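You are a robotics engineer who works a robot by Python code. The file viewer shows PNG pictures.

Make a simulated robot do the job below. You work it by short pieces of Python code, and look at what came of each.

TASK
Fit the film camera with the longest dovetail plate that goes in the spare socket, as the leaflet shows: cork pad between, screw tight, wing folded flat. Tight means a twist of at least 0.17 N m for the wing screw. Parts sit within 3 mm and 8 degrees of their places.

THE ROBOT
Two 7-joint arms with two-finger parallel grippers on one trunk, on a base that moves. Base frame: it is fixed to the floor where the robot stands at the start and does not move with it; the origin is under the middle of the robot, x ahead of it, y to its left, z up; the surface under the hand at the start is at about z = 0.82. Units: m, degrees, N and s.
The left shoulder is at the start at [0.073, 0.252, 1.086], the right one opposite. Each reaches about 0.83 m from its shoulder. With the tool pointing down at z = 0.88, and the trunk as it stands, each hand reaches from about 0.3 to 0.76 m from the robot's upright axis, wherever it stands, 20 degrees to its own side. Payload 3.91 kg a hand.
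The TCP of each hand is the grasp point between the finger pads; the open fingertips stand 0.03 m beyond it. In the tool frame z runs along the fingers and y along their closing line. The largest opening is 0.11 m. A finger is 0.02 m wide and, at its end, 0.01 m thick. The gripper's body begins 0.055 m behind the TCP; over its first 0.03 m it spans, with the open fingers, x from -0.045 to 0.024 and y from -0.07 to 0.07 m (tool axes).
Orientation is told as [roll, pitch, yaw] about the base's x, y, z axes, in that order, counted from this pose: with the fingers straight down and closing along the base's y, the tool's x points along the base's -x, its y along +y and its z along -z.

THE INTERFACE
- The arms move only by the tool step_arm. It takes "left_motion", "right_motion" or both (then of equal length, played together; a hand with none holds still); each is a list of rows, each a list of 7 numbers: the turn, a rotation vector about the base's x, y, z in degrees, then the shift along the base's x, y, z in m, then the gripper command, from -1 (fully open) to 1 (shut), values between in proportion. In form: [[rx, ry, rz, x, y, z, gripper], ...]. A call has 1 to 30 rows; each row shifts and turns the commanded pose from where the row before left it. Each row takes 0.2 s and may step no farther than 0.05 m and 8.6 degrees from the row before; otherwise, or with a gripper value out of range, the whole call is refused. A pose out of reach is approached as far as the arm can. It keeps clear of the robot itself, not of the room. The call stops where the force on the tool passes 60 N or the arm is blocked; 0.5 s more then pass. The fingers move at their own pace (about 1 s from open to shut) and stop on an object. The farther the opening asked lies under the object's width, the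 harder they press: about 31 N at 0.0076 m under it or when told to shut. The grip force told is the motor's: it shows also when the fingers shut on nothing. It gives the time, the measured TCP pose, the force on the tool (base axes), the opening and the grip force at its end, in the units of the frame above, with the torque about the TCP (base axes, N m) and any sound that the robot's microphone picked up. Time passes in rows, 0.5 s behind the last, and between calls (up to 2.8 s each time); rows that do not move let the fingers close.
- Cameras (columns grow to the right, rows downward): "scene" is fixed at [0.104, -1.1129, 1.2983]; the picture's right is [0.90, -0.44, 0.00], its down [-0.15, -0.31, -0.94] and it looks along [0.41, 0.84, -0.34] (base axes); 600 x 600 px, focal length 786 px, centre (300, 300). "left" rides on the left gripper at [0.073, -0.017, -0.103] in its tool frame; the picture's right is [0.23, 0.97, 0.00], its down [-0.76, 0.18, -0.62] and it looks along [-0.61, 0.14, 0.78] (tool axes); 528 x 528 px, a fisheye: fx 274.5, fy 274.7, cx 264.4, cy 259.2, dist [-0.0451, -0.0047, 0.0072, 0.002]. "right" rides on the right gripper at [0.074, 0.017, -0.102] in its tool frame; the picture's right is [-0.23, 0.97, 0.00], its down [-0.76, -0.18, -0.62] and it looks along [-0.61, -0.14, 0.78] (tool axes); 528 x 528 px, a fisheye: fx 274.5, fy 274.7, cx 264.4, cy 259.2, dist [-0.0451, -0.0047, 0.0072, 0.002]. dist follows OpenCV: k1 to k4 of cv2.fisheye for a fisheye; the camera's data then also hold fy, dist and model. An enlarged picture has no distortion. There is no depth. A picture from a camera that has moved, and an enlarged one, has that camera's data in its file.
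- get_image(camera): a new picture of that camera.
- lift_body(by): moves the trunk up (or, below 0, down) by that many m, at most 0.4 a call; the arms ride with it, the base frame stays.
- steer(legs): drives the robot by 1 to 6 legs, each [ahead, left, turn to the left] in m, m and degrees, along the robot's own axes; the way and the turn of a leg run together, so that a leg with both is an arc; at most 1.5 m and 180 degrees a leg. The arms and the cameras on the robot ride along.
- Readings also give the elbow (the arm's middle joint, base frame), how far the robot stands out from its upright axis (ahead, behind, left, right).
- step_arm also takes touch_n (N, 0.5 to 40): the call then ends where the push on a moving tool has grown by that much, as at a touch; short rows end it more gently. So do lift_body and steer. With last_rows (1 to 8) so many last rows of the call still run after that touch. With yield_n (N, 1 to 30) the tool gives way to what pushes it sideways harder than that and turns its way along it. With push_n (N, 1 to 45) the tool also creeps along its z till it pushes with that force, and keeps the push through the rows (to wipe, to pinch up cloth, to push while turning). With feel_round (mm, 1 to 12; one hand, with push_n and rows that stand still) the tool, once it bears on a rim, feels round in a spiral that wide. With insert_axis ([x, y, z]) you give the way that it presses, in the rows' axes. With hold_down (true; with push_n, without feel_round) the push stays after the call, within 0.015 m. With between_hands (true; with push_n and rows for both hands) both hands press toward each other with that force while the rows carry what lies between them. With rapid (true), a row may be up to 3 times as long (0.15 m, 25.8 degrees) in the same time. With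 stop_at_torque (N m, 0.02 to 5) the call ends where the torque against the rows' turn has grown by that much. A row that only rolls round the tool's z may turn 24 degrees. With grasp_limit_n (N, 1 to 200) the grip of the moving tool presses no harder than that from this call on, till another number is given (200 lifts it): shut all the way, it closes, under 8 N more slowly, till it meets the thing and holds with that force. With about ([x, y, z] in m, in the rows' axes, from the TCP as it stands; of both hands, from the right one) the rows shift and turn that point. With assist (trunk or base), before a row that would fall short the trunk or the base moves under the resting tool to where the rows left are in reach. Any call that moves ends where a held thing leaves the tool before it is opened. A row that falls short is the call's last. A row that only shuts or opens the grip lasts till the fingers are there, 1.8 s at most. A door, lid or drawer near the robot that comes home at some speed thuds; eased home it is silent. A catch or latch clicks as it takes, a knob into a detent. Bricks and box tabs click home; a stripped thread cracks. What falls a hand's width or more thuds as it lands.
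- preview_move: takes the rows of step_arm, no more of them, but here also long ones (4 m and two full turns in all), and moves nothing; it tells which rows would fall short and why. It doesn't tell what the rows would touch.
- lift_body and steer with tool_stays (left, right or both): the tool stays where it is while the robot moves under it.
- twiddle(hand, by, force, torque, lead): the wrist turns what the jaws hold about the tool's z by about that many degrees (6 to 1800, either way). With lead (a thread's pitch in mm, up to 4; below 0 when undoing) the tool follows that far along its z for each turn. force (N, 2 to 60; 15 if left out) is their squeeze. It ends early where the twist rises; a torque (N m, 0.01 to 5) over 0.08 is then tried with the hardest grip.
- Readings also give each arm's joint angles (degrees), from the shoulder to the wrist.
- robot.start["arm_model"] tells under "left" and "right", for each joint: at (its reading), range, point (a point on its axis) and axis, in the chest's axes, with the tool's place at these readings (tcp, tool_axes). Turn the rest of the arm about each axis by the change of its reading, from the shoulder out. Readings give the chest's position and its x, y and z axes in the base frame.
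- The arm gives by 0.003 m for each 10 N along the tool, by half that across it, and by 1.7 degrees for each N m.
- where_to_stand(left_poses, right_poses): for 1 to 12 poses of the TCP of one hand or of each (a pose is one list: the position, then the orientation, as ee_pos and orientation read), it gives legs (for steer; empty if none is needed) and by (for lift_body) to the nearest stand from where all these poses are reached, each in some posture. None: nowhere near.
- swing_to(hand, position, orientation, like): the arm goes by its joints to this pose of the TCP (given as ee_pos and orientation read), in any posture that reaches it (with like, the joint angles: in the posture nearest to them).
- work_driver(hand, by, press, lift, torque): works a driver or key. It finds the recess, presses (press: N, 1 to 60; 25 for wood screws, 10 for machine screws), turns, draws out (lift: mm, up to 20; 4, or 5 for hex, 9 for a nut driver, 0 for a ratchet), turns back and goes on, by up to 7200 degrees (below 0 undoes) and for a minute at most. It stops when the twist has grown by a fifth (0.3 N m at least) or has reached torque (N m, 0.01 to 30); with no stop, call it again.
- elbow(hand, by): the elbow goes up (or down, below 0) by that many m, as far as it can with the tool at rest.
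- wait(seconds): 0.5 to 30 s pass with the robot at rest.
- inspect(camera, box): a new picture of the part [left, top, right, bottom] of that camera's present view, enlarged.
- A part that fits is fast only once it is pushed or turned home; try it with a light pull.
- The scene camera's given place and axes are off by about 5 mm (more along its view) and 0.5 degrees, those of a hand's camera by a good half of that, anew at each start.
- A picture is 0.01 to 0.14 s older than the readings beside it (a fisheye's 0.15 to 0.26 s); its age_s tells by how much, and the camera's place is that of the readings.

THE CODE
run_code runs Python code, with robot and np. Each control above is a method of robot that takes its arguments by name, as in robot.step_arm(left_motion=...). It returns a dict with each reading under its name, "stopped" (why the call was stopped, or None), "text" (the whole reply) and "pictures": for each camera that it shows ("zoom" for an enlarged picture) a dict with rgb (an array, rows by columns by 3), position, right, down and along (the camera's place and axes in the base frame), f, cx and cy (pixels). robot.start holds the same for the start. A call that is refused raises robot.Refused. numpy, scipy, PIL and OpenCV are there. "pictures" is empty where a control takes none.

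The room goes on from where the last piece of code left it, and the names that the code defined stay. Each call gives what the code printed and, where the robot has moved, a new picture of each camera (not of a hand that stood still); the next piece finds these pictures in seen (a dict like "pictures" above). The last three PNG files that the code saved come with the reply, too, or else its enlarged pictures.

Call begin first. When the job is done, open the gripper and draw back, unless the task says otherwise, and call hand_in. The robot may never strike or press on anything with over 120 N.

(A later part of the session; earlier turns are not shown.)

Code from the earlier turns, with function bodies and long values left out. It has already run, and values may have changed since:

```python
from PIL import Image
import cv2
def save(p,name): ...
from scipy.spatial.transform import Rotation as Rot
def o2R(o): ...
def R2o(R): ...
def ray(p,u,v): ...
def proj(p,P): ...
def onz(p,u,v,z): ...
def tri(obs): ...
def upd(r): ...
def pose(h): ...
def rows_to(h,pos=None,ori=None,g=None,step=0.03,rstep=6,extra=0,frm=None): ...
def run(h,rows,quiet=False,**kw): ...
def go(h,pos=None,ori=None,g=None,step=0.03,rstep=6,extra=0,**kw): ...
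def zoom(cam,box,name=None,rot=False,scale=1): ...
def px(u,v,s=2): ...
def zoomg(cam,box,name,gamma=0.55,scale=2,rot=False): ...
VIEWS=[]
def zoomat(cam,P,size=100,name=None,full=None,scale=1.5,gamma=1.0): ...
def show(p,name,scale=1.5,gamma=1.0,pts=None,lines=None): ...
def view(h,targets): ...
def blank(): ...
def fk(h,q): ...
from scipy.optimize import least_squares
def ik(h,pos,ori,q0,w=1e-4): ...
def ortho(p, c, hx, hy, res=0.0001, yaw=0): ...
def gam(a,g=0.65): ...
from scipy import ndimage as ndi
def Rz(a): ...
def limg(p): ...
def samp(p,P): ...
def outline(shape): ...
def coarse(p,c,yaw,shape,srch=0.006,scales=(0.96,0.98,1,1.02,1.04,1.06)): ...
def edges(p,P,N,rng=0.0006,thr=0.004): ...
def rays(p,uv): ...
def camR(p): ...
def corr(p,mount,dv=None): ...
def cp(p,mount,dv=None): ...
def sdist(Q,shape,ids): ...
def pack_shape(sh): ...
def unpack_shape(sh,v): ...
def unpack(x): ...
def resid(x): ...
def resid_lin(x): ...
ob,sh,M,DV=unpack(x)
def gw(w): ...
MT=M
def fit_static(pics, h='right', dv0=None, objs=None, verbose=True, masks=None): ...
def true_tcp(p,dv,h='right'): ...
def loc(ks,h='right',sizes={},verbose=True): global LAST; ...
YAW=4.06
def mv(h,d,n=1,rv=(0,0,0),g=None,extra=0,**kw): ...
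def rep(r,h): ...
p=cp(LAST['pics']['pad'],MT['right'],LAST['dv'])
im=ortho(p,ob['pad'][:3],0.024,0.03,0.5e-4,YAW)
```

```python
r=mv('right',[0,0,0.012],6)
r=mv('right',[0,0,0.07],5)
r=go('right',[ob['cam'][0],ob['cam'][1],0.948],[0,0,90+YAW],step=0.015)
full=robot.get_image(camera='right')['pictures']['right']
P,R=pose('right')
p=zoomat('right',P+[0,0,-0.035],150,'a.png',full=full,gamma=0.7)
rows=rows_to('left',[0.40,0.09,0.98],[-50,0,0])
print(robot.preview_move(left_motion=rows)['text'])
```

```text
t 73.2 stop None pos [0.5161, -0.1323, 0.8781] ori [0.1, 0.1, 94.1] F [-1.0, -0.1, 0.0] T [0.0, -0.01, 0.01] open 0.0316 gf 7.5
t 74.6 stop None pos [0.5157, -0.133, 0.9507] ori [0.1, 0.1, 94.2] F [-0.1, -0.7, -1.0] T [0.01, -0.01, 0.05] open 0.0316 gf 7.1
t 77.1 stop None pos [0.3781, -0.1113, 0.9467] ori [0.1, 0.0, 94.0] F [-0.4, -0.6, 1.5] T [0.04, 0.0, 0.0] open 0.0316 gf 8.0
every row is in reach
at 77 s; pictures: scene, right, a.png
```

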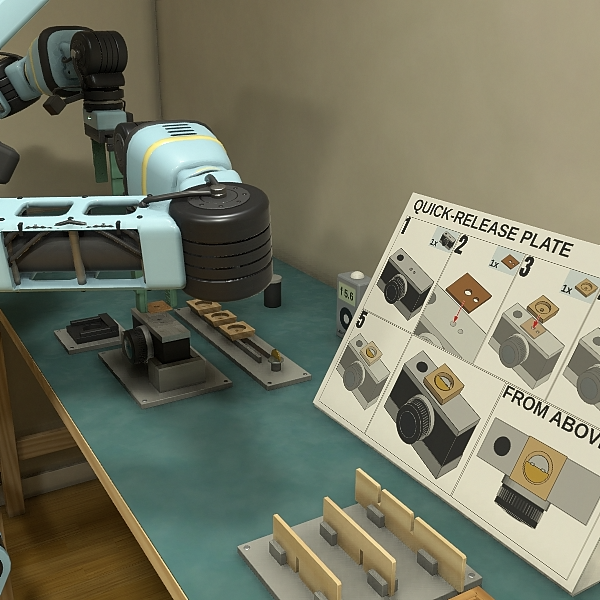

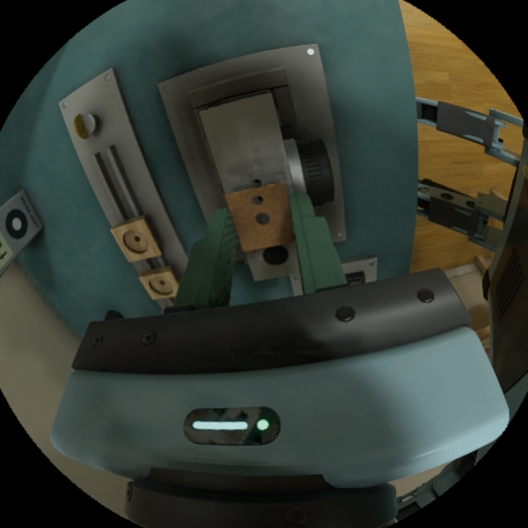

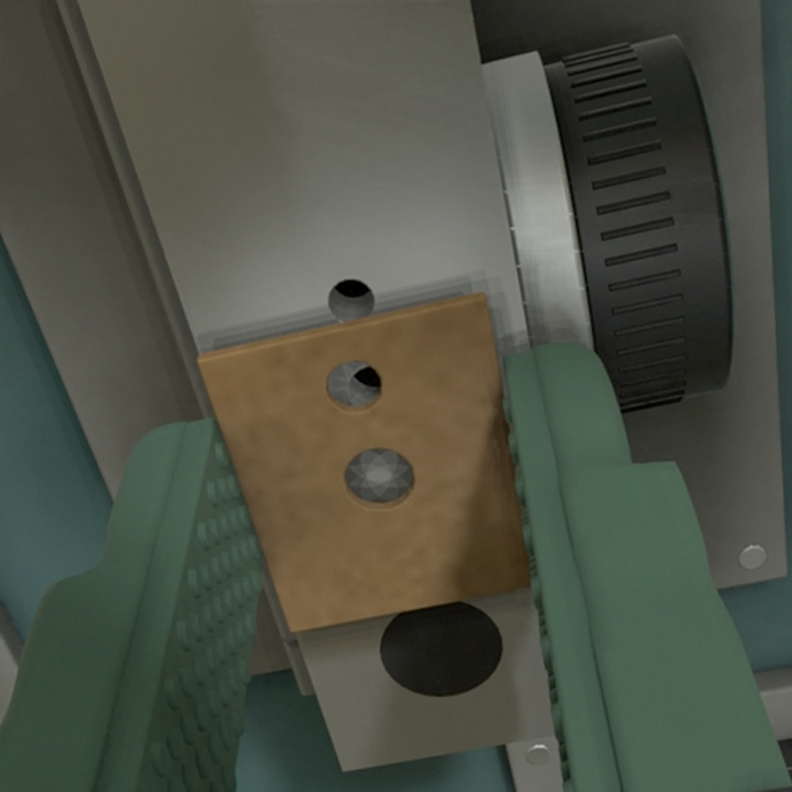

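```python
def colmask(p,kind):
    a=cv2.GaussianBlur(p['rgb'].astype(np.float32),(0,0),1.0)+2; R_,G_,B_=a[...,0],a[...,1],a[...,2]
    m=np.zeros(R_.shape,bool)
    if 'g' in kind: m|=(G_>1.25*R_)&(G_>1.1*B_)
    if 'o' in kind: m|=(R_>1.65*B_)&(R_>1.1*G_)
    return m
def fit_obj(pics,shape,c0,yaw0,thick=0,excl='g',fixz=False,srch=0.004,name=None,use=None,dil=5,rngs=(0.0006,0.0004,0.0003)):
    c=np.array(c0,float); yaw=yaw0
    pts,nr,ids=outline(shape); ids=np.array(ids)
    if srch: sc,_,c=coarse(pics[0],c,yaw,shape,srch,(1,))
    ms=[ndi.binary_dilation(colmask(p,excl),iterations=dil) if excl else None for p in pics]
    for rng in rngs:
        O=[]
        for p,m in zip(pics,ms):
            R=Rz(yaw); Pw=pts@R.T+c; N=nr@R.T
            ishole=np.array([shape[int(j)][0]=='c' for j in ids[:,0]])
            facing=((np.array(p['position'])-Pw)*N).sum(1)*np.where(ishole,-1,1)>0
            dz=np.where(facing,-thick,0.); Pw[:,2]+=dz
            uv,good,off=edges(p,Pw,N,rng)
            if m is not None:
                q=np.clip(uv.round().astype(int),0,m.shape[0]-1); good&=~m[q[:,1],q[:,0]]
            if use is not None: good&=use(pts,ids)
            O.append((p,rays(p,uv[good])@camR(p).T,ids[good],dz[good],uv[good]))
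        def f(v,raw=False):
            cc=np.r_[v[0]/1e3,v[1]/1e3,c0[2] if fixz else v[2]/1e3]; out=[]
            for p,D,idd,dz,_ in O:
                o=np.array(p['position']); Q=o+D*((cc[2]+dz-o[2])/D[:,2])[:,None]
                out.append(sdist((Q-cc)@Rz(v[3]),shape,idd)/1e-4)
            e=np.concatenate(out)
            return e if raw else np.r_[e,(v[2]-c0[2]*1e3)/2]
        v=least_squares(f,np.r_[c*1e3,yaw],loss='cauchy',f_scale=1.0).x
        c=np.r_[v[0]/1e3,v[1]/1e3,c0[2] if fixz else v[2]/1e3]; yaw=v[3]
    e=f(v,True)
    print('  fit',c.round(5).tolist(),round(yaw,2),'n',len(e),'inl',int((abs(e)<1.5).sum()),'med',round(np.median(abs(e))/10,3))
    if name: show(pics[0],name,1.5,0.7,pts=pts@Rz(yaw).T+c)
    return c,yaw
def snap(h,targets):
    full=robot.get_image(camera=h)['pictures'][h]
    return [cp(zoomat(h,np.array(P),s,full=full),MT[h]) for P,s in targets]
PADSH=[('rect',0.0319,0.0378),('c',0,0,0.00398),('c',0,-0.01196,0.00299)]
def pad_vs_cam():
    upd(robot.wait(seconds=0.5)); P,R=pose('right'); cc=ob['cam'][:3]
    pics=snap('right',[(P+[0,0,-0.028],100),(cc+Rz(YAW)@[0,-0.038,0],130),(cc+Rz(YAW)@[0,0.04,0],100)])
    c,y=fit_obj(pics[1:]+pics[:1],sh['cam'],cc,YAW,excl='go',name='a.png')
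    c2,y2=fit_obj(pics[:1],PADSH,P+[0,0,-0.0277],YAW,thick=0.0017,name='b.png',dil=2)
    print('pad-TCP',((c2-P)*1000).round(2),' cam-pad',((c-c2)*1000).round(2),'dyaw',round(y-y2,2))
    return c,c2,y-y2,pics
c,c2,dy,pics=pad_vs_cam()
```

```text
fit [0.38111, -0.11105, 0.89992] 4.05 n 126 inl 95 med 0.055
  fit [0.37966, -0.10796, 0.91726] 4.08 n 92 inl 67 med 0.063
pad-TCP [  1.06   3.34 -29.14]  cam-pad [  1.45  -3.09 -17.34] dyaw -0.02
at 78 s; pictures: scene, a.png, b.png
```

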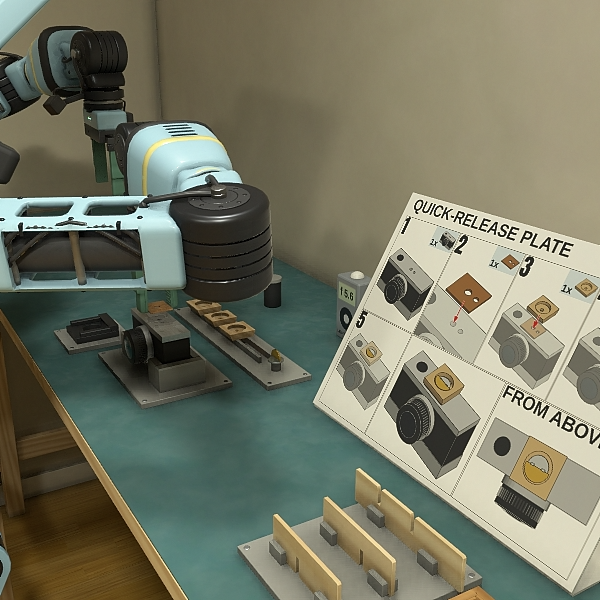

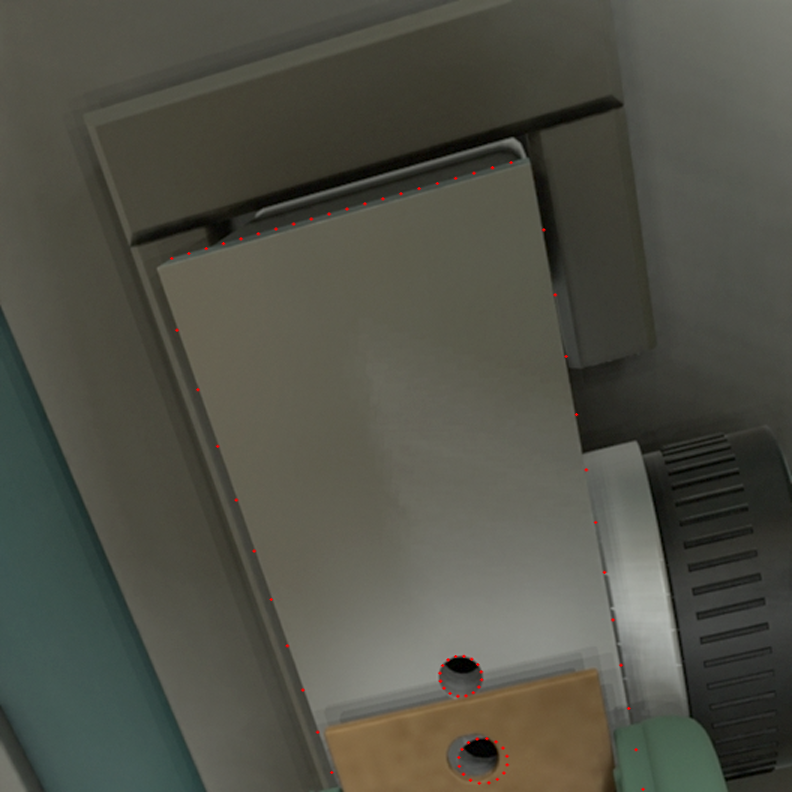

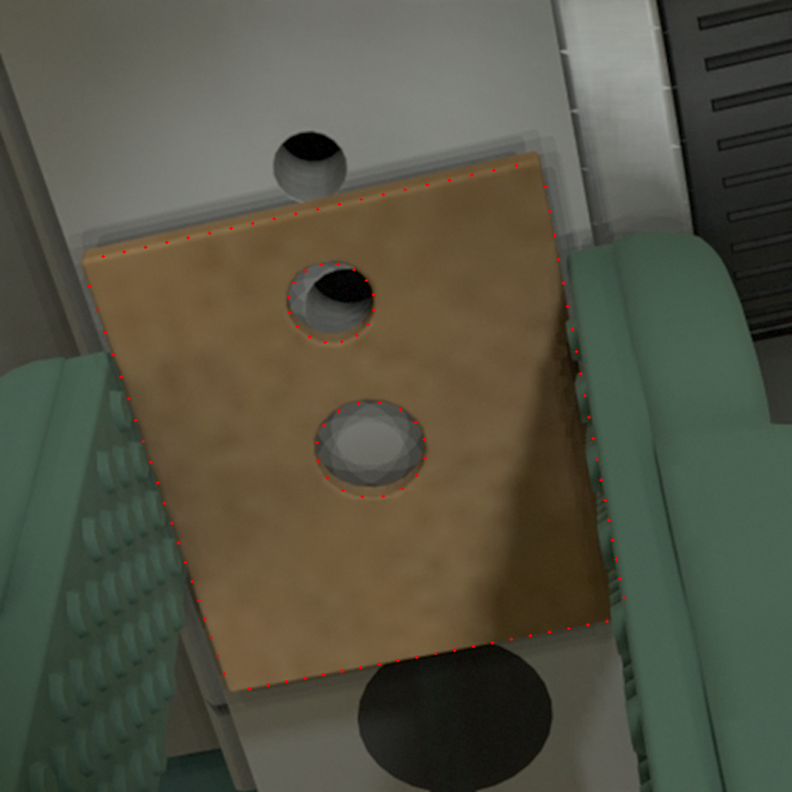

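```python
P,R=pose('right'); print(P)
full=robot.get_image(camera='right')['pictures']['right']
print(R.T@(full['position']-P), R.T@(pics[0]['position']-P))
print(R.T@camR(full)); print(R.T@camR(pics[0]))
for V in VIEWS[3:]:
    R_=o2R(V['ori']); print((R_.T@(V['full']['position']-V['pos'])*1000).round(1), (V['z']['pad']['position']-V['full']['position'])*1000)
print(LAST['full']['position'],LAST['pics']['pad']['position'])
q=cp(LAST['pics']['pad'],MT['right'])
fit_obj([q],PADSH,ob['pad'][:3],YAW,thick=0.0017,name='a.png',dil=2);
```

```text
[ 0.3786 -0.1113  0.9464]
[ 0.0715  0.0159 -0.1027] [ 0.0703  0.0167 -0.1015]
[[-0.2267 -0.7627 -0.6057]
 [ 0.974  -0.1763 -0.1425]
 [ 0.0019 -0.6223  0.7828]]
[[-0.2241 -0.7648 -0.604 ]
 [ 0.9746 -0.1747 -0.1404]
 [ 0.0018 -0.6201  0.7845]]
[  74.4   17.8 -103.5] [0. 0. 0.]
[  71.3   18.2 -104.7] [0. 0. 0.]
[  73.    18.8 -104.1] [0. 0. 0.]
[  73.7   17.3 -103.9] [0. 0. 0.]
[  73.6   17.3 -103. ] [0. 0. 0.]
[  74.1   16.5 -103.4] [0. 0. 0.]
[  72.7   20.5 -103. ] [0. 0. 0.]
[  73.9   17.3 -104. ] [0. 0. 0.]
[  74.6   17.1 -103.8] [0. 0. 0.]
[ 0.505  -0.2063  0.9708] [ 0.505  -0.2063  0.9708]
  fit [0.51649, -0.13063, 0.83923] 4.01 n 98 inl 94 med 0.04
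at 78 s; pictures: a.png
```

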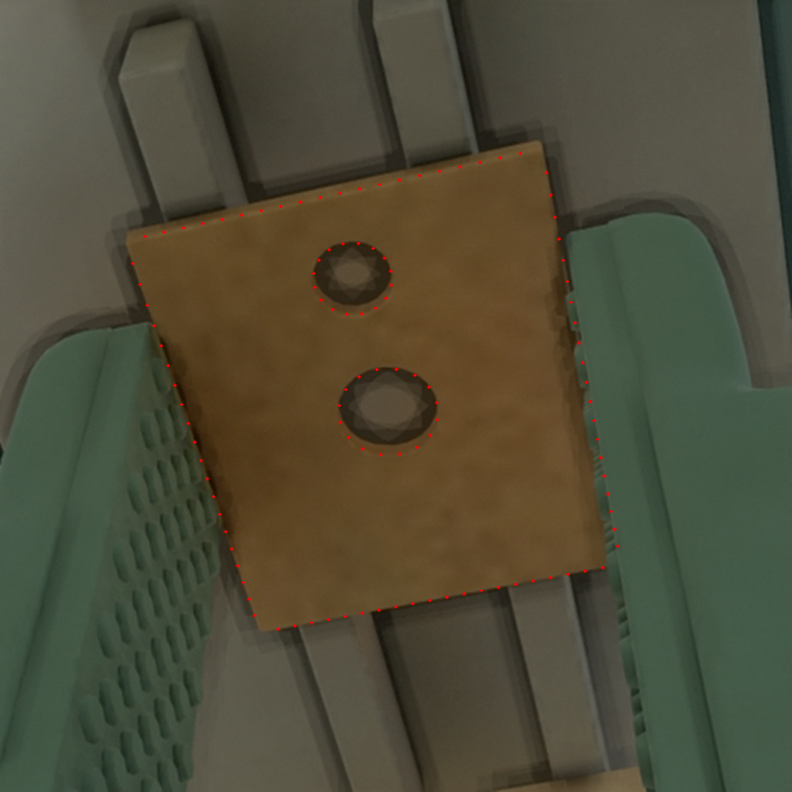

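```python
offs=[];Rs=[]
for V in VIEWS[3:]:
    q=cp(V['full'],MT['right']); R_=o2R(V['ori']); offs.append(R_.T@(q['position']-V['pos'])); Rs.append(R_.T@camR(q))
OFF=np.mean(offs,0); RC=Rot.from_matrix(Rs).mean().as_matrix(); print(OFF*1000)
def tcpc(p):
    Rt=camR(p)@RC.T; return p['position']-Rt@OFF,Rt
q=cp(LAST['pics']['pad'],MT['right']); c0,y0=fit_obj([q],PADSH,ob['pad'][:3],YAW,thick=0.0017,dil=2)
P,R=tcpc(q); PADT=R.T@(c0-P); print('pad in tool',PADT*1000)
def pad_vs_cam():
    upd(robot.wait(seconds=0.5)); P,R=pose('right'); cc=ob['cam'][:3]
    pics=snap('right',[(P+[0,0,-0.028],100),(cc+Rz(YAW)@[0,-0.038,0],130),(cc+Rz(YAW)@[0,0.04,0],100)])
    P,R=tcpc(pics[0])
    c,y=fit_obj(pics[1:]+pics[:1],sh['cam'],cc,YAW,excl='go')
    c2,y2=fit_obj(pics[:1],PADSH,P+R@PADT,R2o(R)[2]-90,thick=0.0017,name='b.png',dil=2,srch=0,rngs=(0.0004,0.0003,0.0002))
    print('pad in tool',(R.T@(c2-P)*1000).round(2),' cam-pad',((c-c2)*1000).round(2),'by prior',((c-P-R@PADT)*1000).round(2),'dyaw',round(y-y2,2))
    return c,c2,y-y2,pics
c,c2,dy,pics=pad_vs_cam()
```

```text
[  72.2152   18.6363 -102.5648]
  fit [0.51649, -0.13063, 0.83923] 4.01 n 98 inl 94 med 0.04
pad in tool [-1.3904  0.7355 27.7079]
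  fit [0.38104, -0.11104, 0.89999] 4.06 n 127 inl 97 med 0.063
  fit [0.37962, -0.10795, 0.91725] 4.04 n 92 inl 68 med 0.064
pad in tool [-1.51  0.72 27.98]  cam-pad [  1.42  -3.09 -17.26] by prior [  1.43  -2.98 -17.53] dyaw 0.03
at 78 s; pictures: scene, b.png
```

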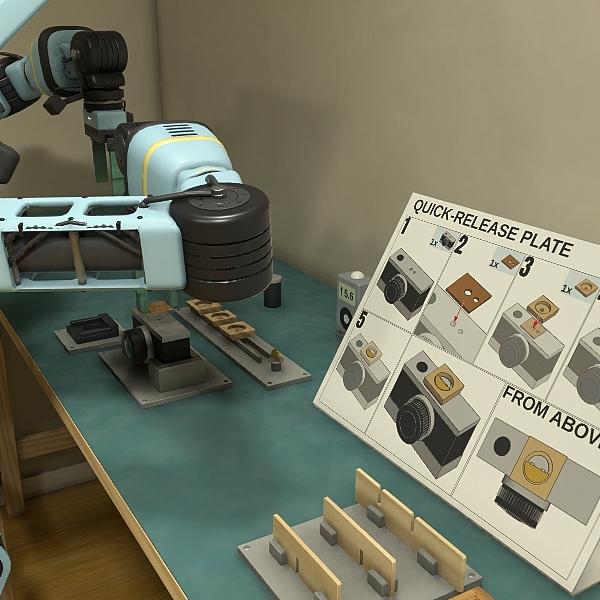

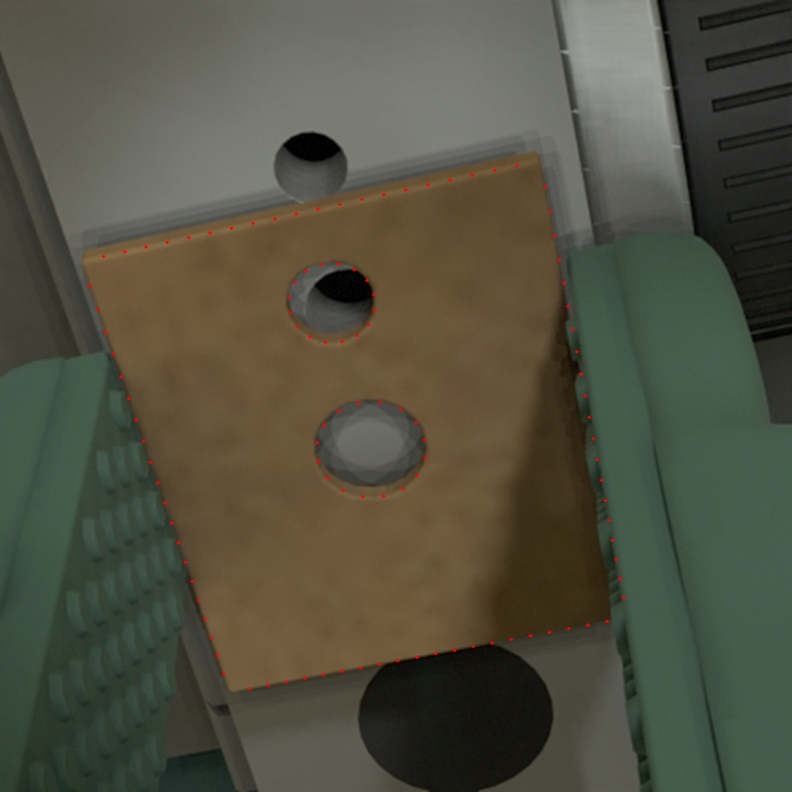

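```python
r=mv('right',[0.0014,-0.003,-0.013],6,extra=2)
c,c2,dy,pics=pad_vs_cam()
```

```text
t 79.7 stop None pos [0.3821, -0.1136, 0.9337] ori [0.2, -0.1, 94.0] F [1.1, -0.2, 0.7] T [0.0, 0.0, 0.01] open 0.0316 gf 7.4
  fit [0.38071, -0.11431, 0.89933] 4.1 n 53 inl 42 med 0.042
  fit [0.38258, -0.11178, 0.90544] 4.02 n 92 inl 75 med 0.048
pad in tool [-1.51  0.76 27.84]  cam-pad [-1.86 -2.53 -6.11] by prior [-1.89 -2.41 -6.24] dyaw 0.08
at 80 s; pictures: scene, right, b.png
```

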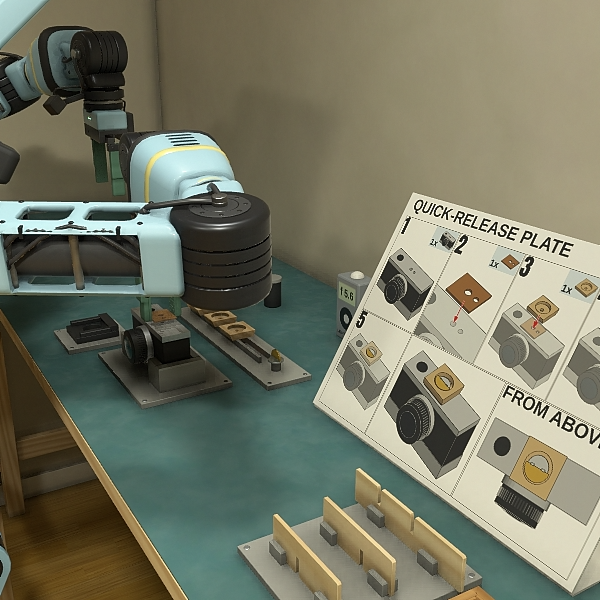

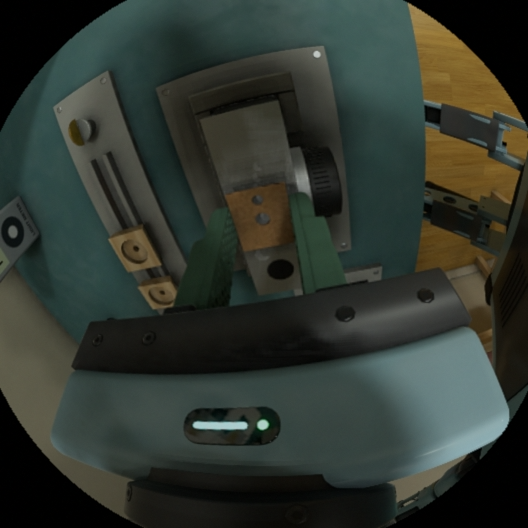

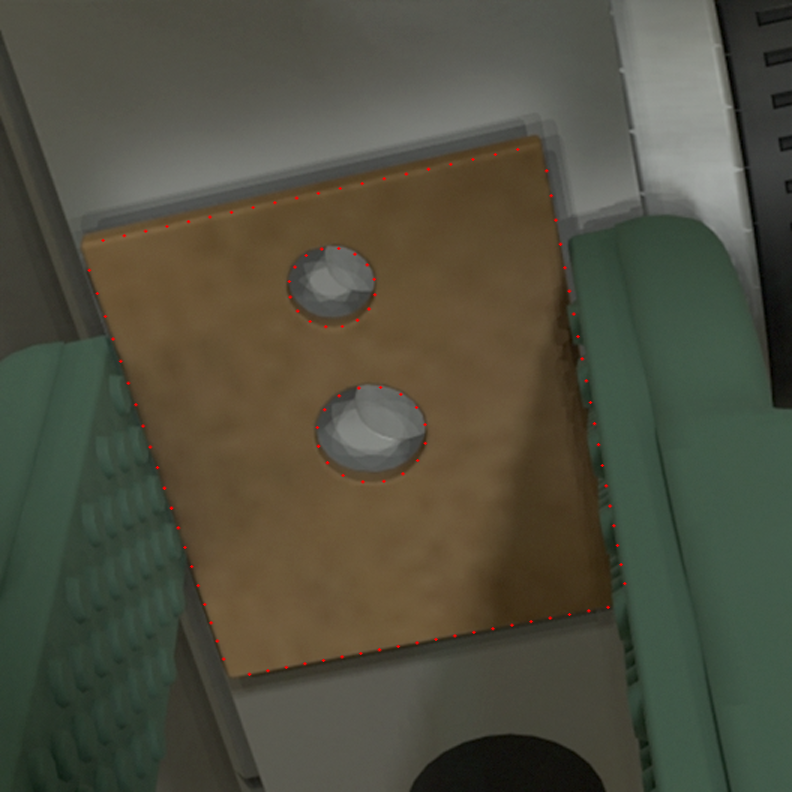

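```python
def coarse2(pics,c,yaw,shape,srch,excl,dil=5):
    pts,nr,_=outline(shape); R=Rz(yaw); res=2e-4; n=int(srch/res)
    d=np.arange(-n,n+1)*res; DX,DY=np.meshgrid(d,d,indexing='ij'); D=np.stack([DX,DY,0*DX],-1)
    sc=np.zeros(DX.shape)
    for p in pics:
        m=ndi.binary_dilation(colmask(p,excl),iterations=dil) if excl else np.zeros(p['rgb'].shape[:2],bool)
        Pw=(pts[:,None,None,:]+D[None])@R.T+c; N=(nr@R.T)[:,None,None,:]
        a,ok=samp(p,Pw+N*2.5e-4); b,_=samp(p,Pw-N*2.5e-4); g=np.linalg.norm(a-b,axis=-1)
        q=np.clip(proj(p,Pw.reshape(-1,3)).round().astype(int),0,m.shape[0]-1); ok&=~m[q[:,1],q[:,0]].reshape(ok.shape)
        sc+=(g/(g+0.06)*ok).sum(0)
    i,j=np.unravel_index(sc.argmax(),sc.shape)
    return np.array(c)+R@D[i,j]
def cam_fit(pics,excl='go',name=None):
    cc=coarse2(pics,ob['cam'][:3],YAW,sh['cam'],0.003,excl)
    return fit_obj(pics,sh['cam'],cc,YAW,excl=excl,srch=0,name=name,rngs=(0.0006,0.0005,0.0004,0.0003))
c,y=cam_fit(pics[1:]+pics[:1],name='a.png'); show(pics[2],'b.png',1.5,0.7,pts=outline(sh['cam'])[0]@Rz(y).T+c)
print((c-c2)*1000)
```

```text
fit [0.38038, -0.11177, 0.90042] 4.01 n 97 inl 73 med 0.041
[-2.1999  0.0054 -5.0136]
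at 80 s; pictures: a.png, b.png
```

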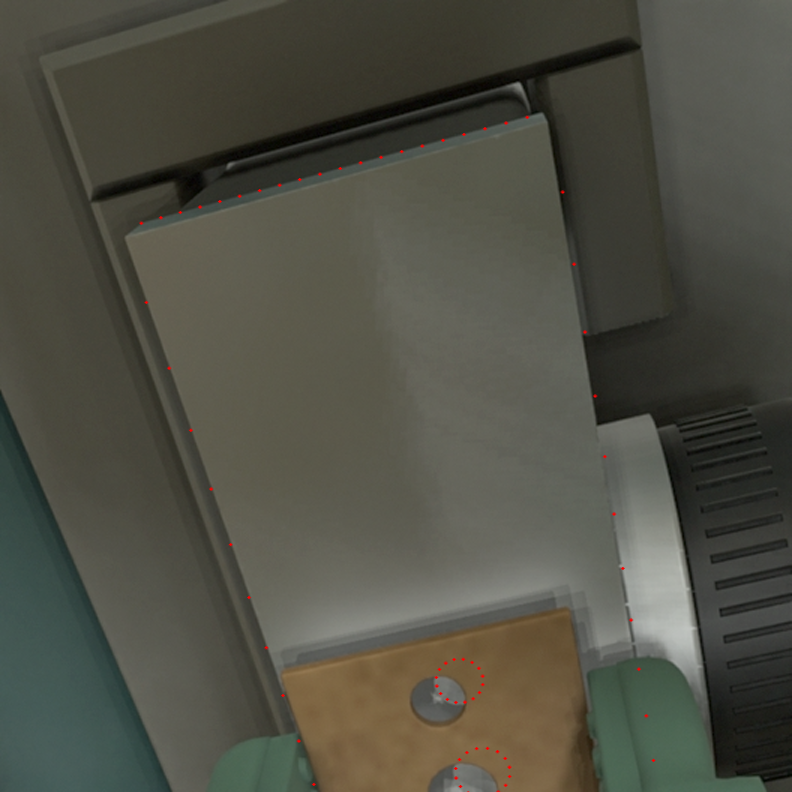

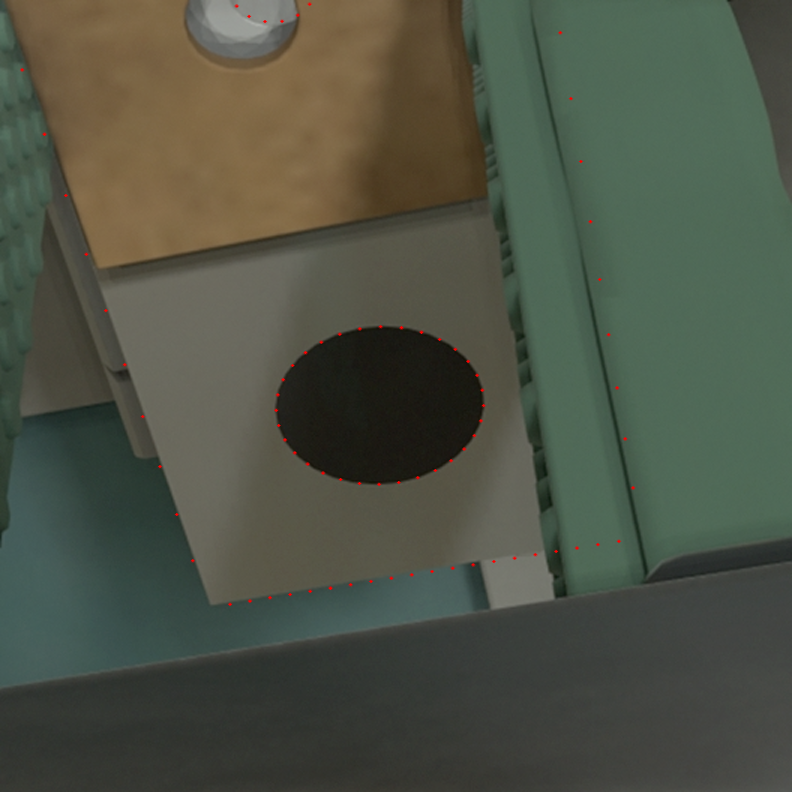

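```python
def cam_fit(pics,excl='go',name=None):
    cc=coarse2(pics,ob['cam'][:3],YAW,sh['cam'],0.003,excl)
    o=Rz(YAW).T@(pics[0]['position']-cc)
    def use(pts,ids):
        bad=np.zeros(len(ids),bool)
        for k,n,h in ((0,(1,0),0.02),(1,(0,1),0.0622),(2,(-1,0),0.02),(3,(0,-1),0.0622)):
            if h<o[:2]@n<h+0.03: bad|=(ids[:,0]==0)&(ids[:,1]==k)
        return ~bad
    return fit_obj(pics,sh['cam'],cc,YAW,excl=excl,srch=0,name=name,use=use,rngs=(0.0006,0.0005,0.0004,0.0003))
c,y=cam_fit(pics[1:]+pics[:1]); print((c-c2)*1000)
def pad_vs_cam():
    upd(robot.wait(seconds=0.5)); P,R=pose('right'); cc=ob['cam'][:3]
    pics=snap('right',[(P+[0,0,-0.028],90),(cc+Rz(YAW)@[0,-0.038,0],130),(cc+Rz(YAW)@[0,0.04,0],100)])
    P,R=tcpc(pics[0])
    c,y=cam_fit(pics[1:]+pics[:1])
    c2,y2=fit_obj(pics[:1],PADSH,P+R@PADT,R2o(R)[2]-90,thick=0.0017,dil=2,srch=0,rngs=(0.0004,0.0003,0.0002))
    show(pics[0],'b.png',1.5,0.7,pts=outline(sh['cam'])[0]@Rz(y).T+c)
    print('pad in tool',(R.T@(c2-P)*1000).round(2),' cam-pad',((c-c2)*1000).round(2),'by prior',((c-P-R@PADT)*1000).round(2),'dyaw',round(y-y2,2))
    return c,c2,y-y2,pics
d=c-c2
r=mv('right',[d[0]*0.8,d[1]*0.8,-0.001],4,extra=2)
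c,c2,dy,pics=pad_vs_cam()
```

```text
fit [0.38049, -0.11084, 0.89929] 4.08 n 83 inl 69 med 0.048
[-2.083   0.9365 -6.1436]
t 81.5 stop None pos [0.3823, -0.1114, 0.9333] ori [0.2, 0.0, 94.0] F [-0.6, -0.5, 0.1] T [-0.01, -0.05, -0.01] open 0.0316 gf 7.3
  fit [0.38081, -0.11126, 0.90019] 4.1 n 85 inl 71 med 0.057
  fit [0.38258, -0.1107, 0.90471] 4.02 n 96 inl 78 med 0.054
pad in tool [-1.54  0.73 27.96]  cam-pad [-1.77 -0.56 -4.52] by prior [-1.77 -0.41 -4.78] dyaw 0.08
at 82 s; pictures: scene, b.png
```

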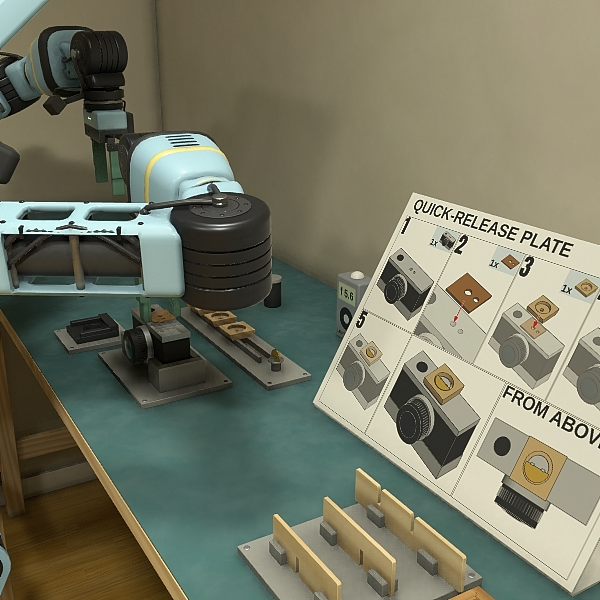

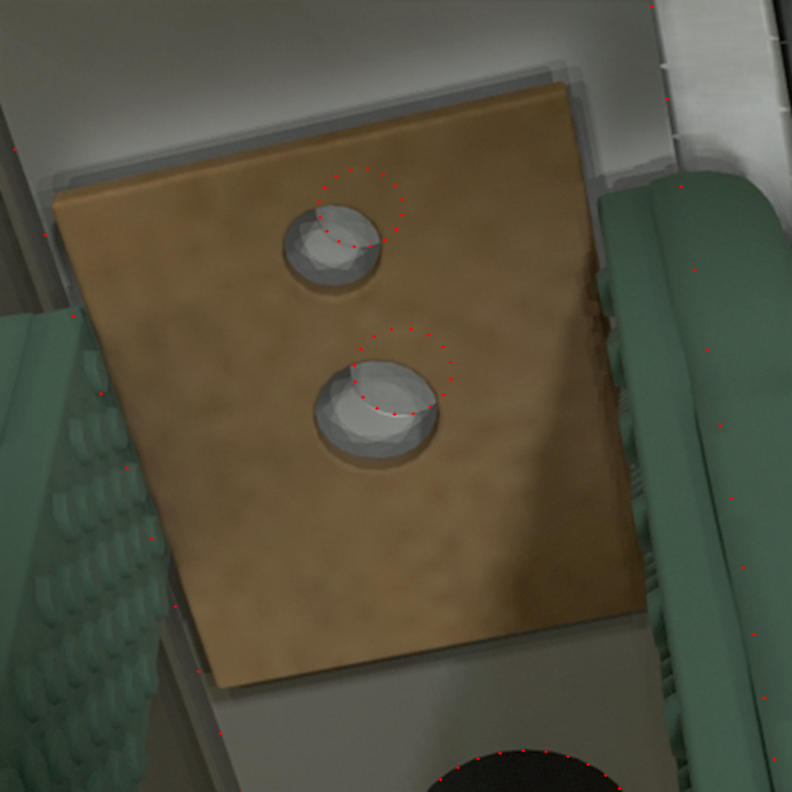

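```python
for i in range(5):
    d=c-c2; dz=d[2]+0.0033
    if np.hypot(d[0],d[1])<0.00022 and abs(dz)<0.0005: break
    r=mv('right',[d[0]*0.75,d[1]*0.75,dz*0.6],3,extra=2)
    c,c2,dy,pics=pad_vs_cam()
    if r['right_force'][2]>2: break
```

```text
t 83.1 stop None pos [0.3814, -0.1126, 0.9314] ori [0.2, -0.1, 94.1] F [0.8, 0.8, 0.7] T [-0.03, -0.01, 0.02] open 0.0316 gf 7.7
  fit [0.38108, -0.11103, 0.89828] 4.1 n 77 inl 64 med 0.077
  fit [0.38089, -0.11141, 0.90159] 4.06 n 94 inl 73 med 0.051
pad in tool [-1.58  0.7  28.02]  cam-pad [ 0.18  0.38 -3.31] by prior [ 0.2   0.57 -3.63] dyaw 0.05
t 84.7 stop None pos [0.3792, -0.1131, 0.931] ori [0.2, -0.1, 94.0] F [-0.3, -0.5, -0.2] T [0.02, 0.0, 0.02] open 0.0316 gf 7.4
  fit [0.38192, -0.11074, 0.89819] 4.09 n 72 inl 58 med 0.067
  fit [0.38102, -0.11019, 0.90084] 3.99 n 98 inl 78 med 0.058
pad in tool [-1.61  0.69 28.12]  cam-pad [ 0.9  -0.55 -2.64] by prior [ 0.93 -0.33 -3.06] dyaw 0.1
t 86.3 stop None pos [0.3813, -0.1127, 0.9316] ori [0.2, 0.0, 94.0] F [0.6, 1.0, -0.2] T [-0.01, 0.04, 0.02] open 0.0316 gf 8.2
  fit [0.38069, -0.11068, 0.89925] 4.05 n 81 inl 68 med 0.054
  fit [0.3806, -0.11065, 0.90349] 3.94 n 94 inl 74 med 0.055
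pad in tool [-1.57  0.69 28.04]  cam-pad [ 0.09 -0.03 -4.24] by prior [ 0.12  0.15 -4.57] dyaw 0.11
t 87.9 stop None pos [0.3803, -0.1135, 0.9312] ori [0.2, -0.1, 94.0] F [-0.3, 0.3, 0.6] T [-0.03, -0.01, 0.0] open 0.0316 gf 7.7
  fit [0.38126, -0.11136, 0.89903] 3.98 n 77 inl 65 med 0.087
  fit [0.38117, -0.11158, 0.90239] 3.9 n 95 inl 75 med 0.054
pad in tool [-1.63  0.66 28.17]  cam-pad [ 0.1   0.23 -3.36] by prior [ 0.15  0.47 -3.82] dyaw 0.08
t 89.5 stop None pos [0.3806, -0.113, 0.9312] ori [0.2, -0.1, 94.0] F [0.2, -0.5, 0.5] T [-0.01, 0.01, -0.01] open 0.0316 gf 7.1
  fit [0.38117, -0.11167, 0.89929] 3.97 n 77 inl 62 med 0.063
  fit [0.38136, -0.1112, 0.90251] 3.9 n 96 inl 77 med 0.056
pad in tool [-1.62  0.67 28.15]  cam-pad [-0.18 -0.48 -3.22] by prior [-0.14 -0.25 -3.66] dyaw 0.07
at 90 s; pictures: scene, b.png
```

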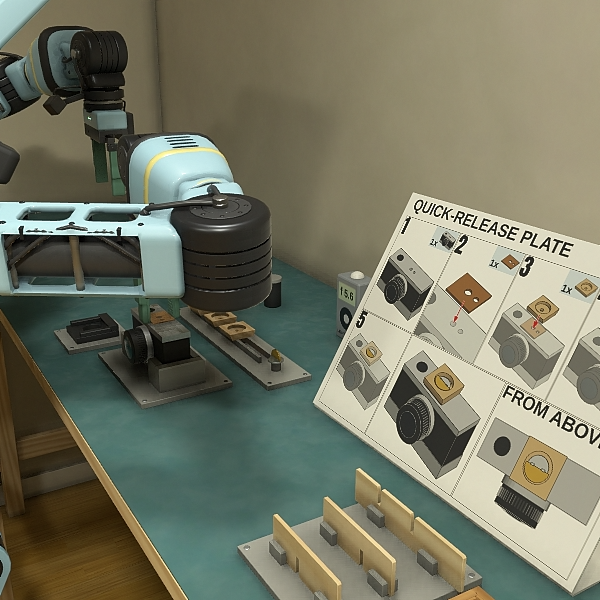

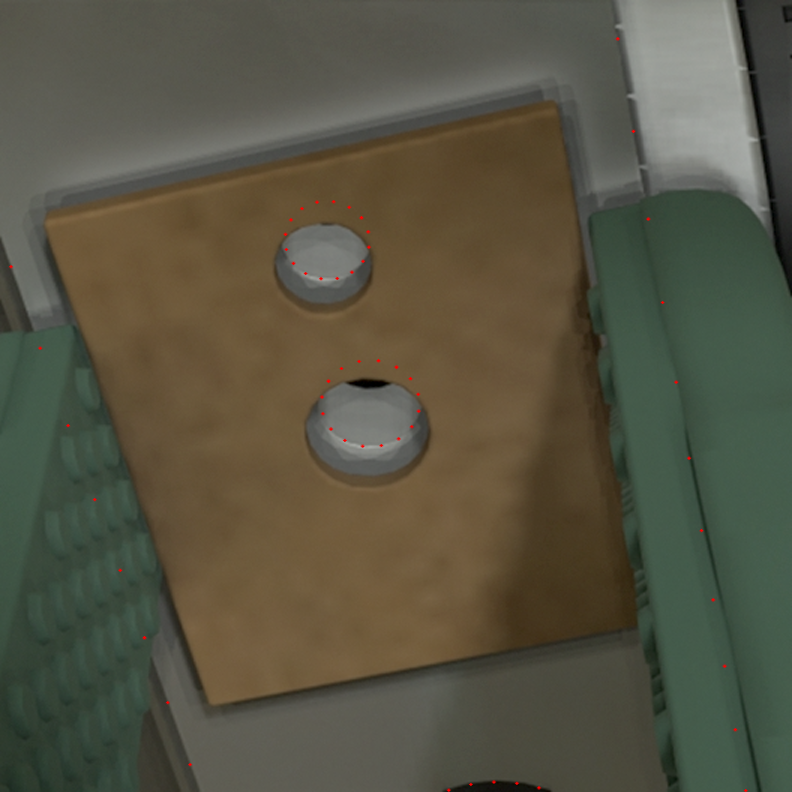

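```python
r=mv('right',[-0.0001,-0.0002,-0.001],3,extra=4)
c,c2,dy,pics=pad_vs_cam()
if r['right_force'][2]<1:
    r=mv('right',[0,0,-0.0006],2,extra=4)
    c,c2,dy,pics=pad_vs_cam()
```

```text
t 91.5 stop None pos [0.3798, -0.114, 0.9304] ori [0.2, -0.1, 94.0] F [-0.4, -0.8, 0.8] T [-0.02, 0.01, -0.02] open 0.0316 gf 7.2
  fit [0.38095, -0.10976, 0.89973] 4.18 n 68 inl 57 med 0.076
  fit [0.3807, -0.11045, 0.90229] 4.15 n 91 inl 77 med 0.036
pad in tool [-1.5   0.74 27.82]  cam-pad [ 0.25  0.69 -2.56] by prior [ 0.24  0.79 -2.67] dyaw 0.03
t 93.3 stop None pos [0.3798, -0.114, 0.9305] ori [0.2, -0.1, 94.0] F [0.3, 0.3, -0.6] T [0.01, 0.02, 0.03] open 0.0316 gf 7.7
  fit [0.381, -0.10966, 0.89961] 4.15 n 67 inl 55 med 0.078
  fit [0.38068, -0.11045, 0.90228] 4.15 n 92 inl 78 med 0.042
pad in tool [-1.5   0.75 27.83]  cam-pad [ 0.32  0.78 -2.67] by prior [ 0.3   0.89 -2.8 ] dyaw -0.0
at 94 s; pictures: scene, b.png
```

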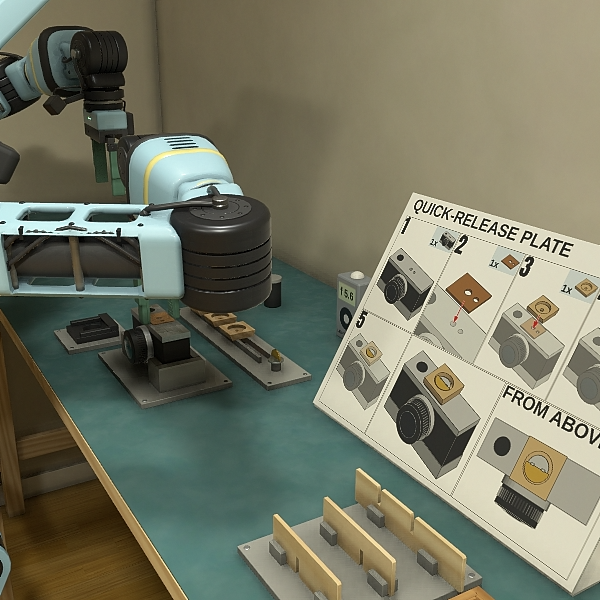

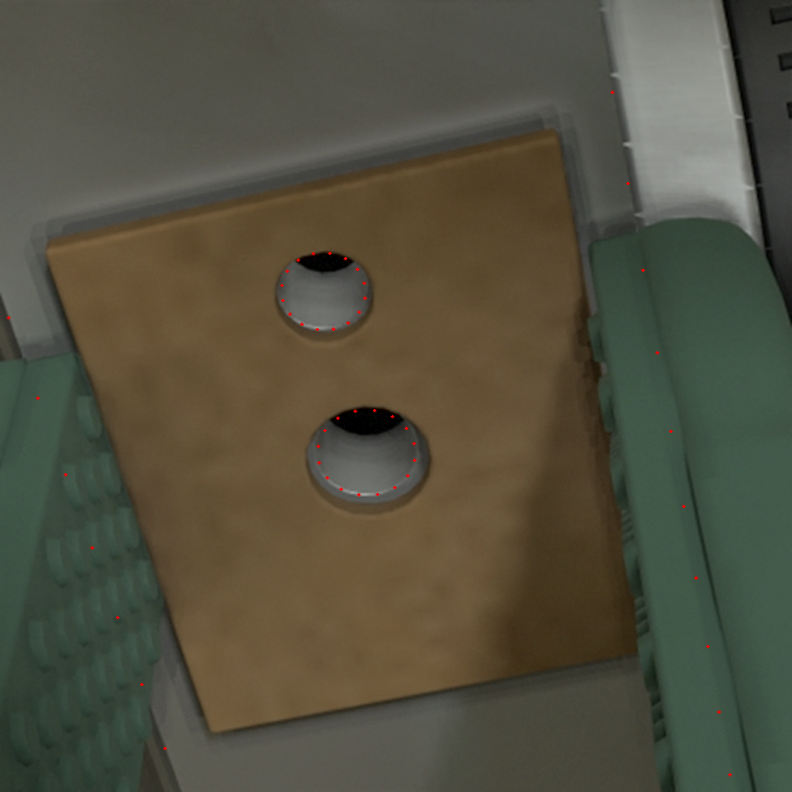

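```python
r=mv('right',[0.0002,0.0005,-0.0003],2,extra=4)
c,c2,dy,pics=pad_vs_cam()
```

```text
t 95.1 stop None pos [0.3798, -0.114, 0.9305] ori [0.2, -0.1, 94.0] F [-0.3, -0.9, 0.7] T [0.01, 0.01, 0.0] open 0.0316 gf 7.2
  fit [0.38099, -0.10968, 0.89962] 4.16 n 68 inl 58 med 0.087
  fit [0.38066, -0.11045, 0.90229] 4.13 n 91 inl 77 med 0.046
pad in tool [-1.5   0.76 27.83]  cam-pad [ 0.32  0.77 -2.66] by prior [ 0.29  0.88 -2.78] dyaw 0.03
at 96 s; pictures: scene, b.png
```

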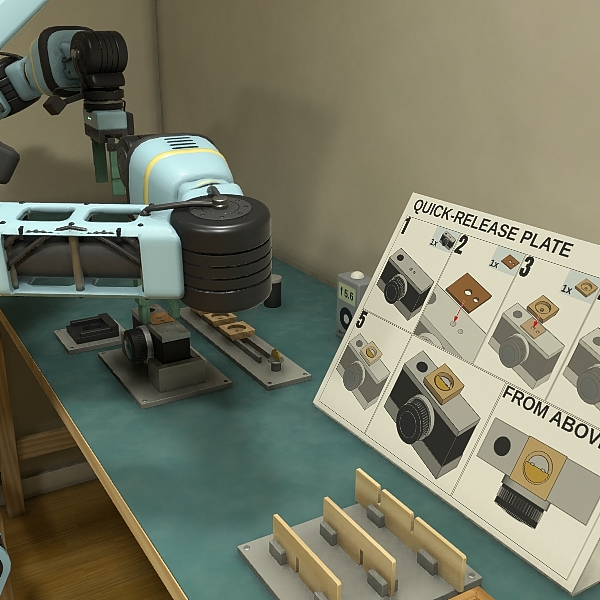

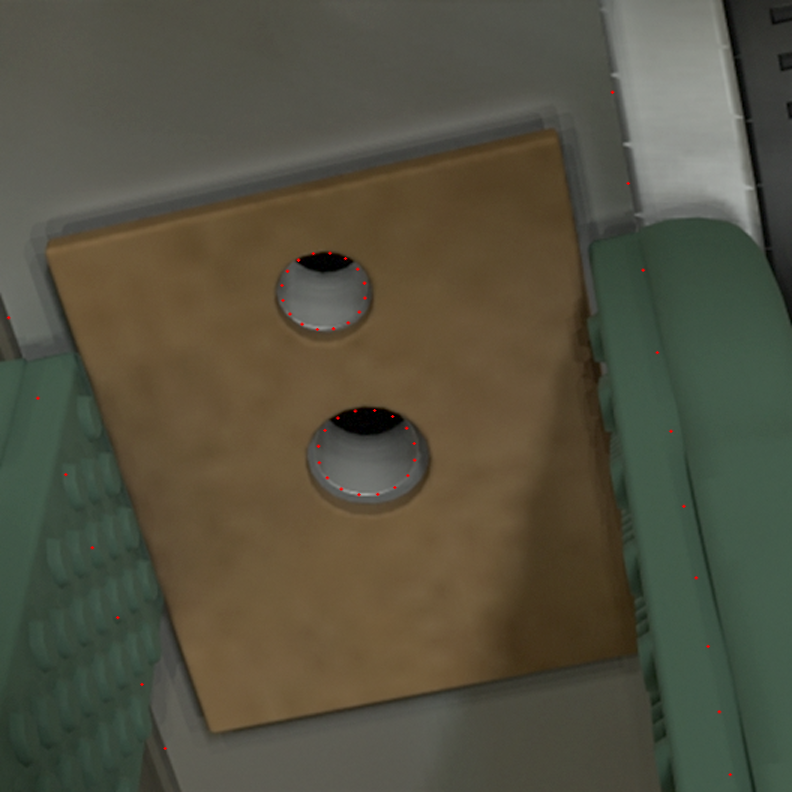

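```python
r=mv('right',[0.0001,0.0004,0.0],2,extra=4)
c,c2,dy,pics=pad_vs_cam()
zoomat('scene',ob['cam'][:3],70,'c.png',scale=1.2,gamma=0.7);
```

```text
t 96.9 stop None pos [0.3798, -0.1127, 0.9309] ori [0.2, -0.1, 94.0] F [-0.1, -0.1, -0.2] T [-0.01, 0.02, -0.04] open 0.0316 gf 7.8
  fit [0.38007, -0.11057, 0.89932] 4.11 n 69 inl 61 med 0.081
  fit [0.3793, -0.11005, 0.90209] 4.13 n 97 inl 81 med 0.054
pad in tool [-1.51  0.74 27.85]  cam-pad [ 0.78 -0.52 -2.77] by prior [ 0.76 -0.41 -2.91] dyaw -0.02
at 97 s; pictures: scene, b.png, c.png
```

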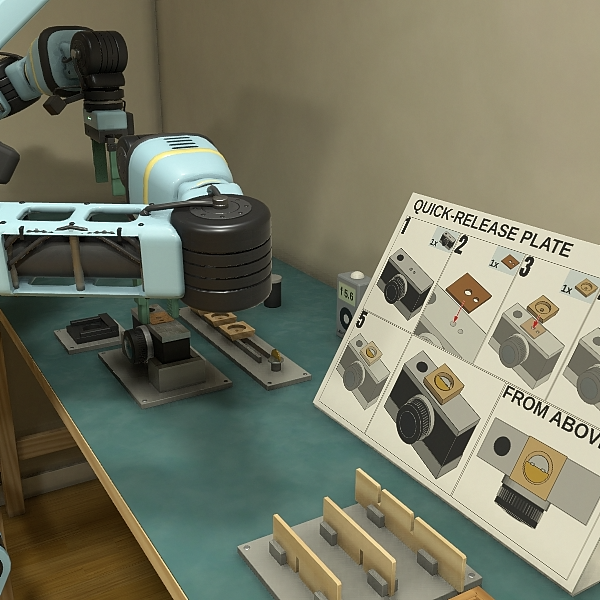

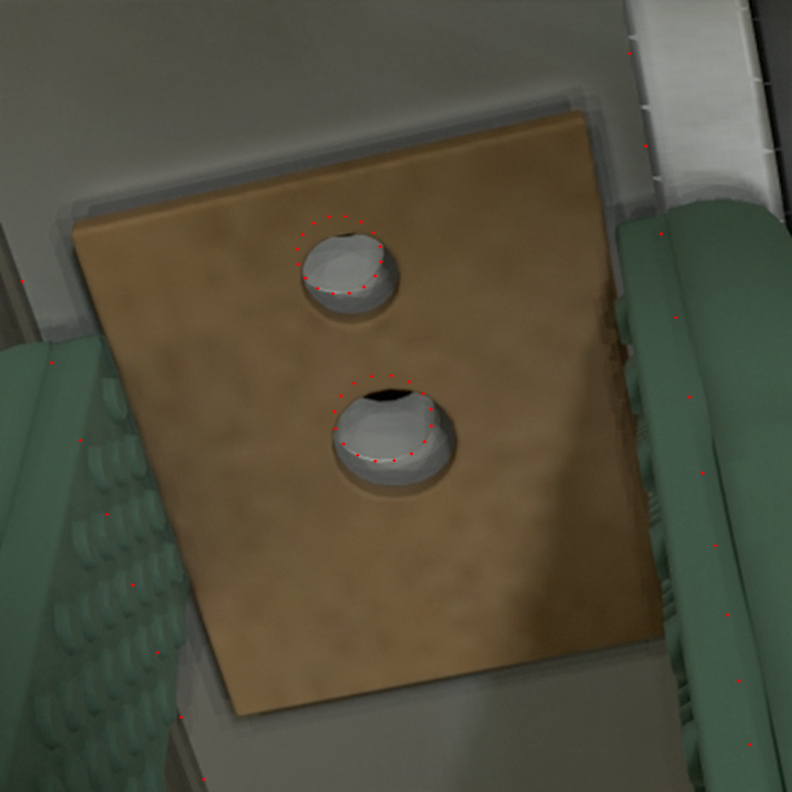

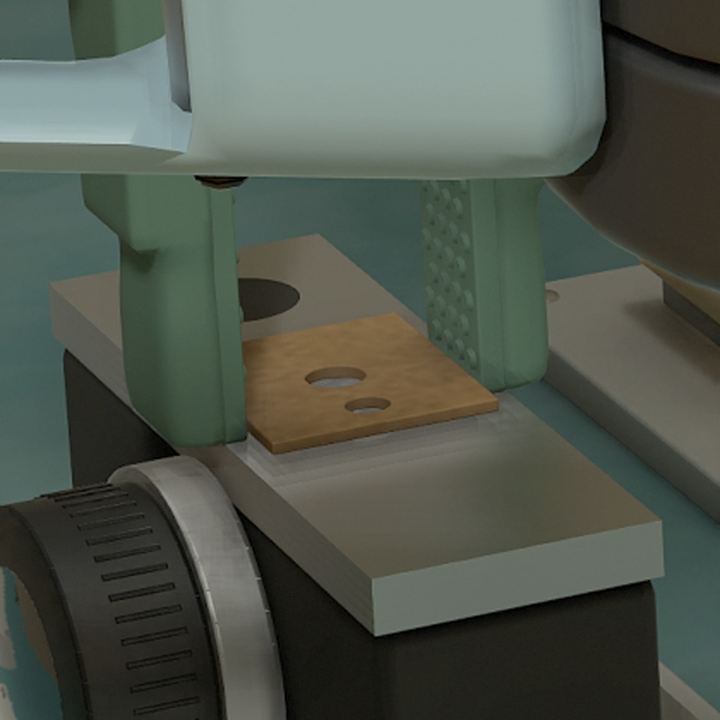

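```python
import io,contextlib
def quiet(f,*a,**k):
    with contextlib.redirect_stdout(io.StringIO()): return f(*a,**k)
for i in range(12):
    d=c-c2
    if np.hypot(d[0],d[1])<0.00028: break
    r=mv('right',[d[0]*0.55,d[1]*0.55,0],2,extra=3,quiet=True)
    c,c2,dy,pics=quiet(pad_vs_cam); print(((c-c2)*1000).round(2),round(dy,2),r['right_force'])
```

```text
[-0.08 -0.01 -2.83] 0.01 [-0.1, 0.5, -0.9]
at 99 s; pictures: scene, b.png
```

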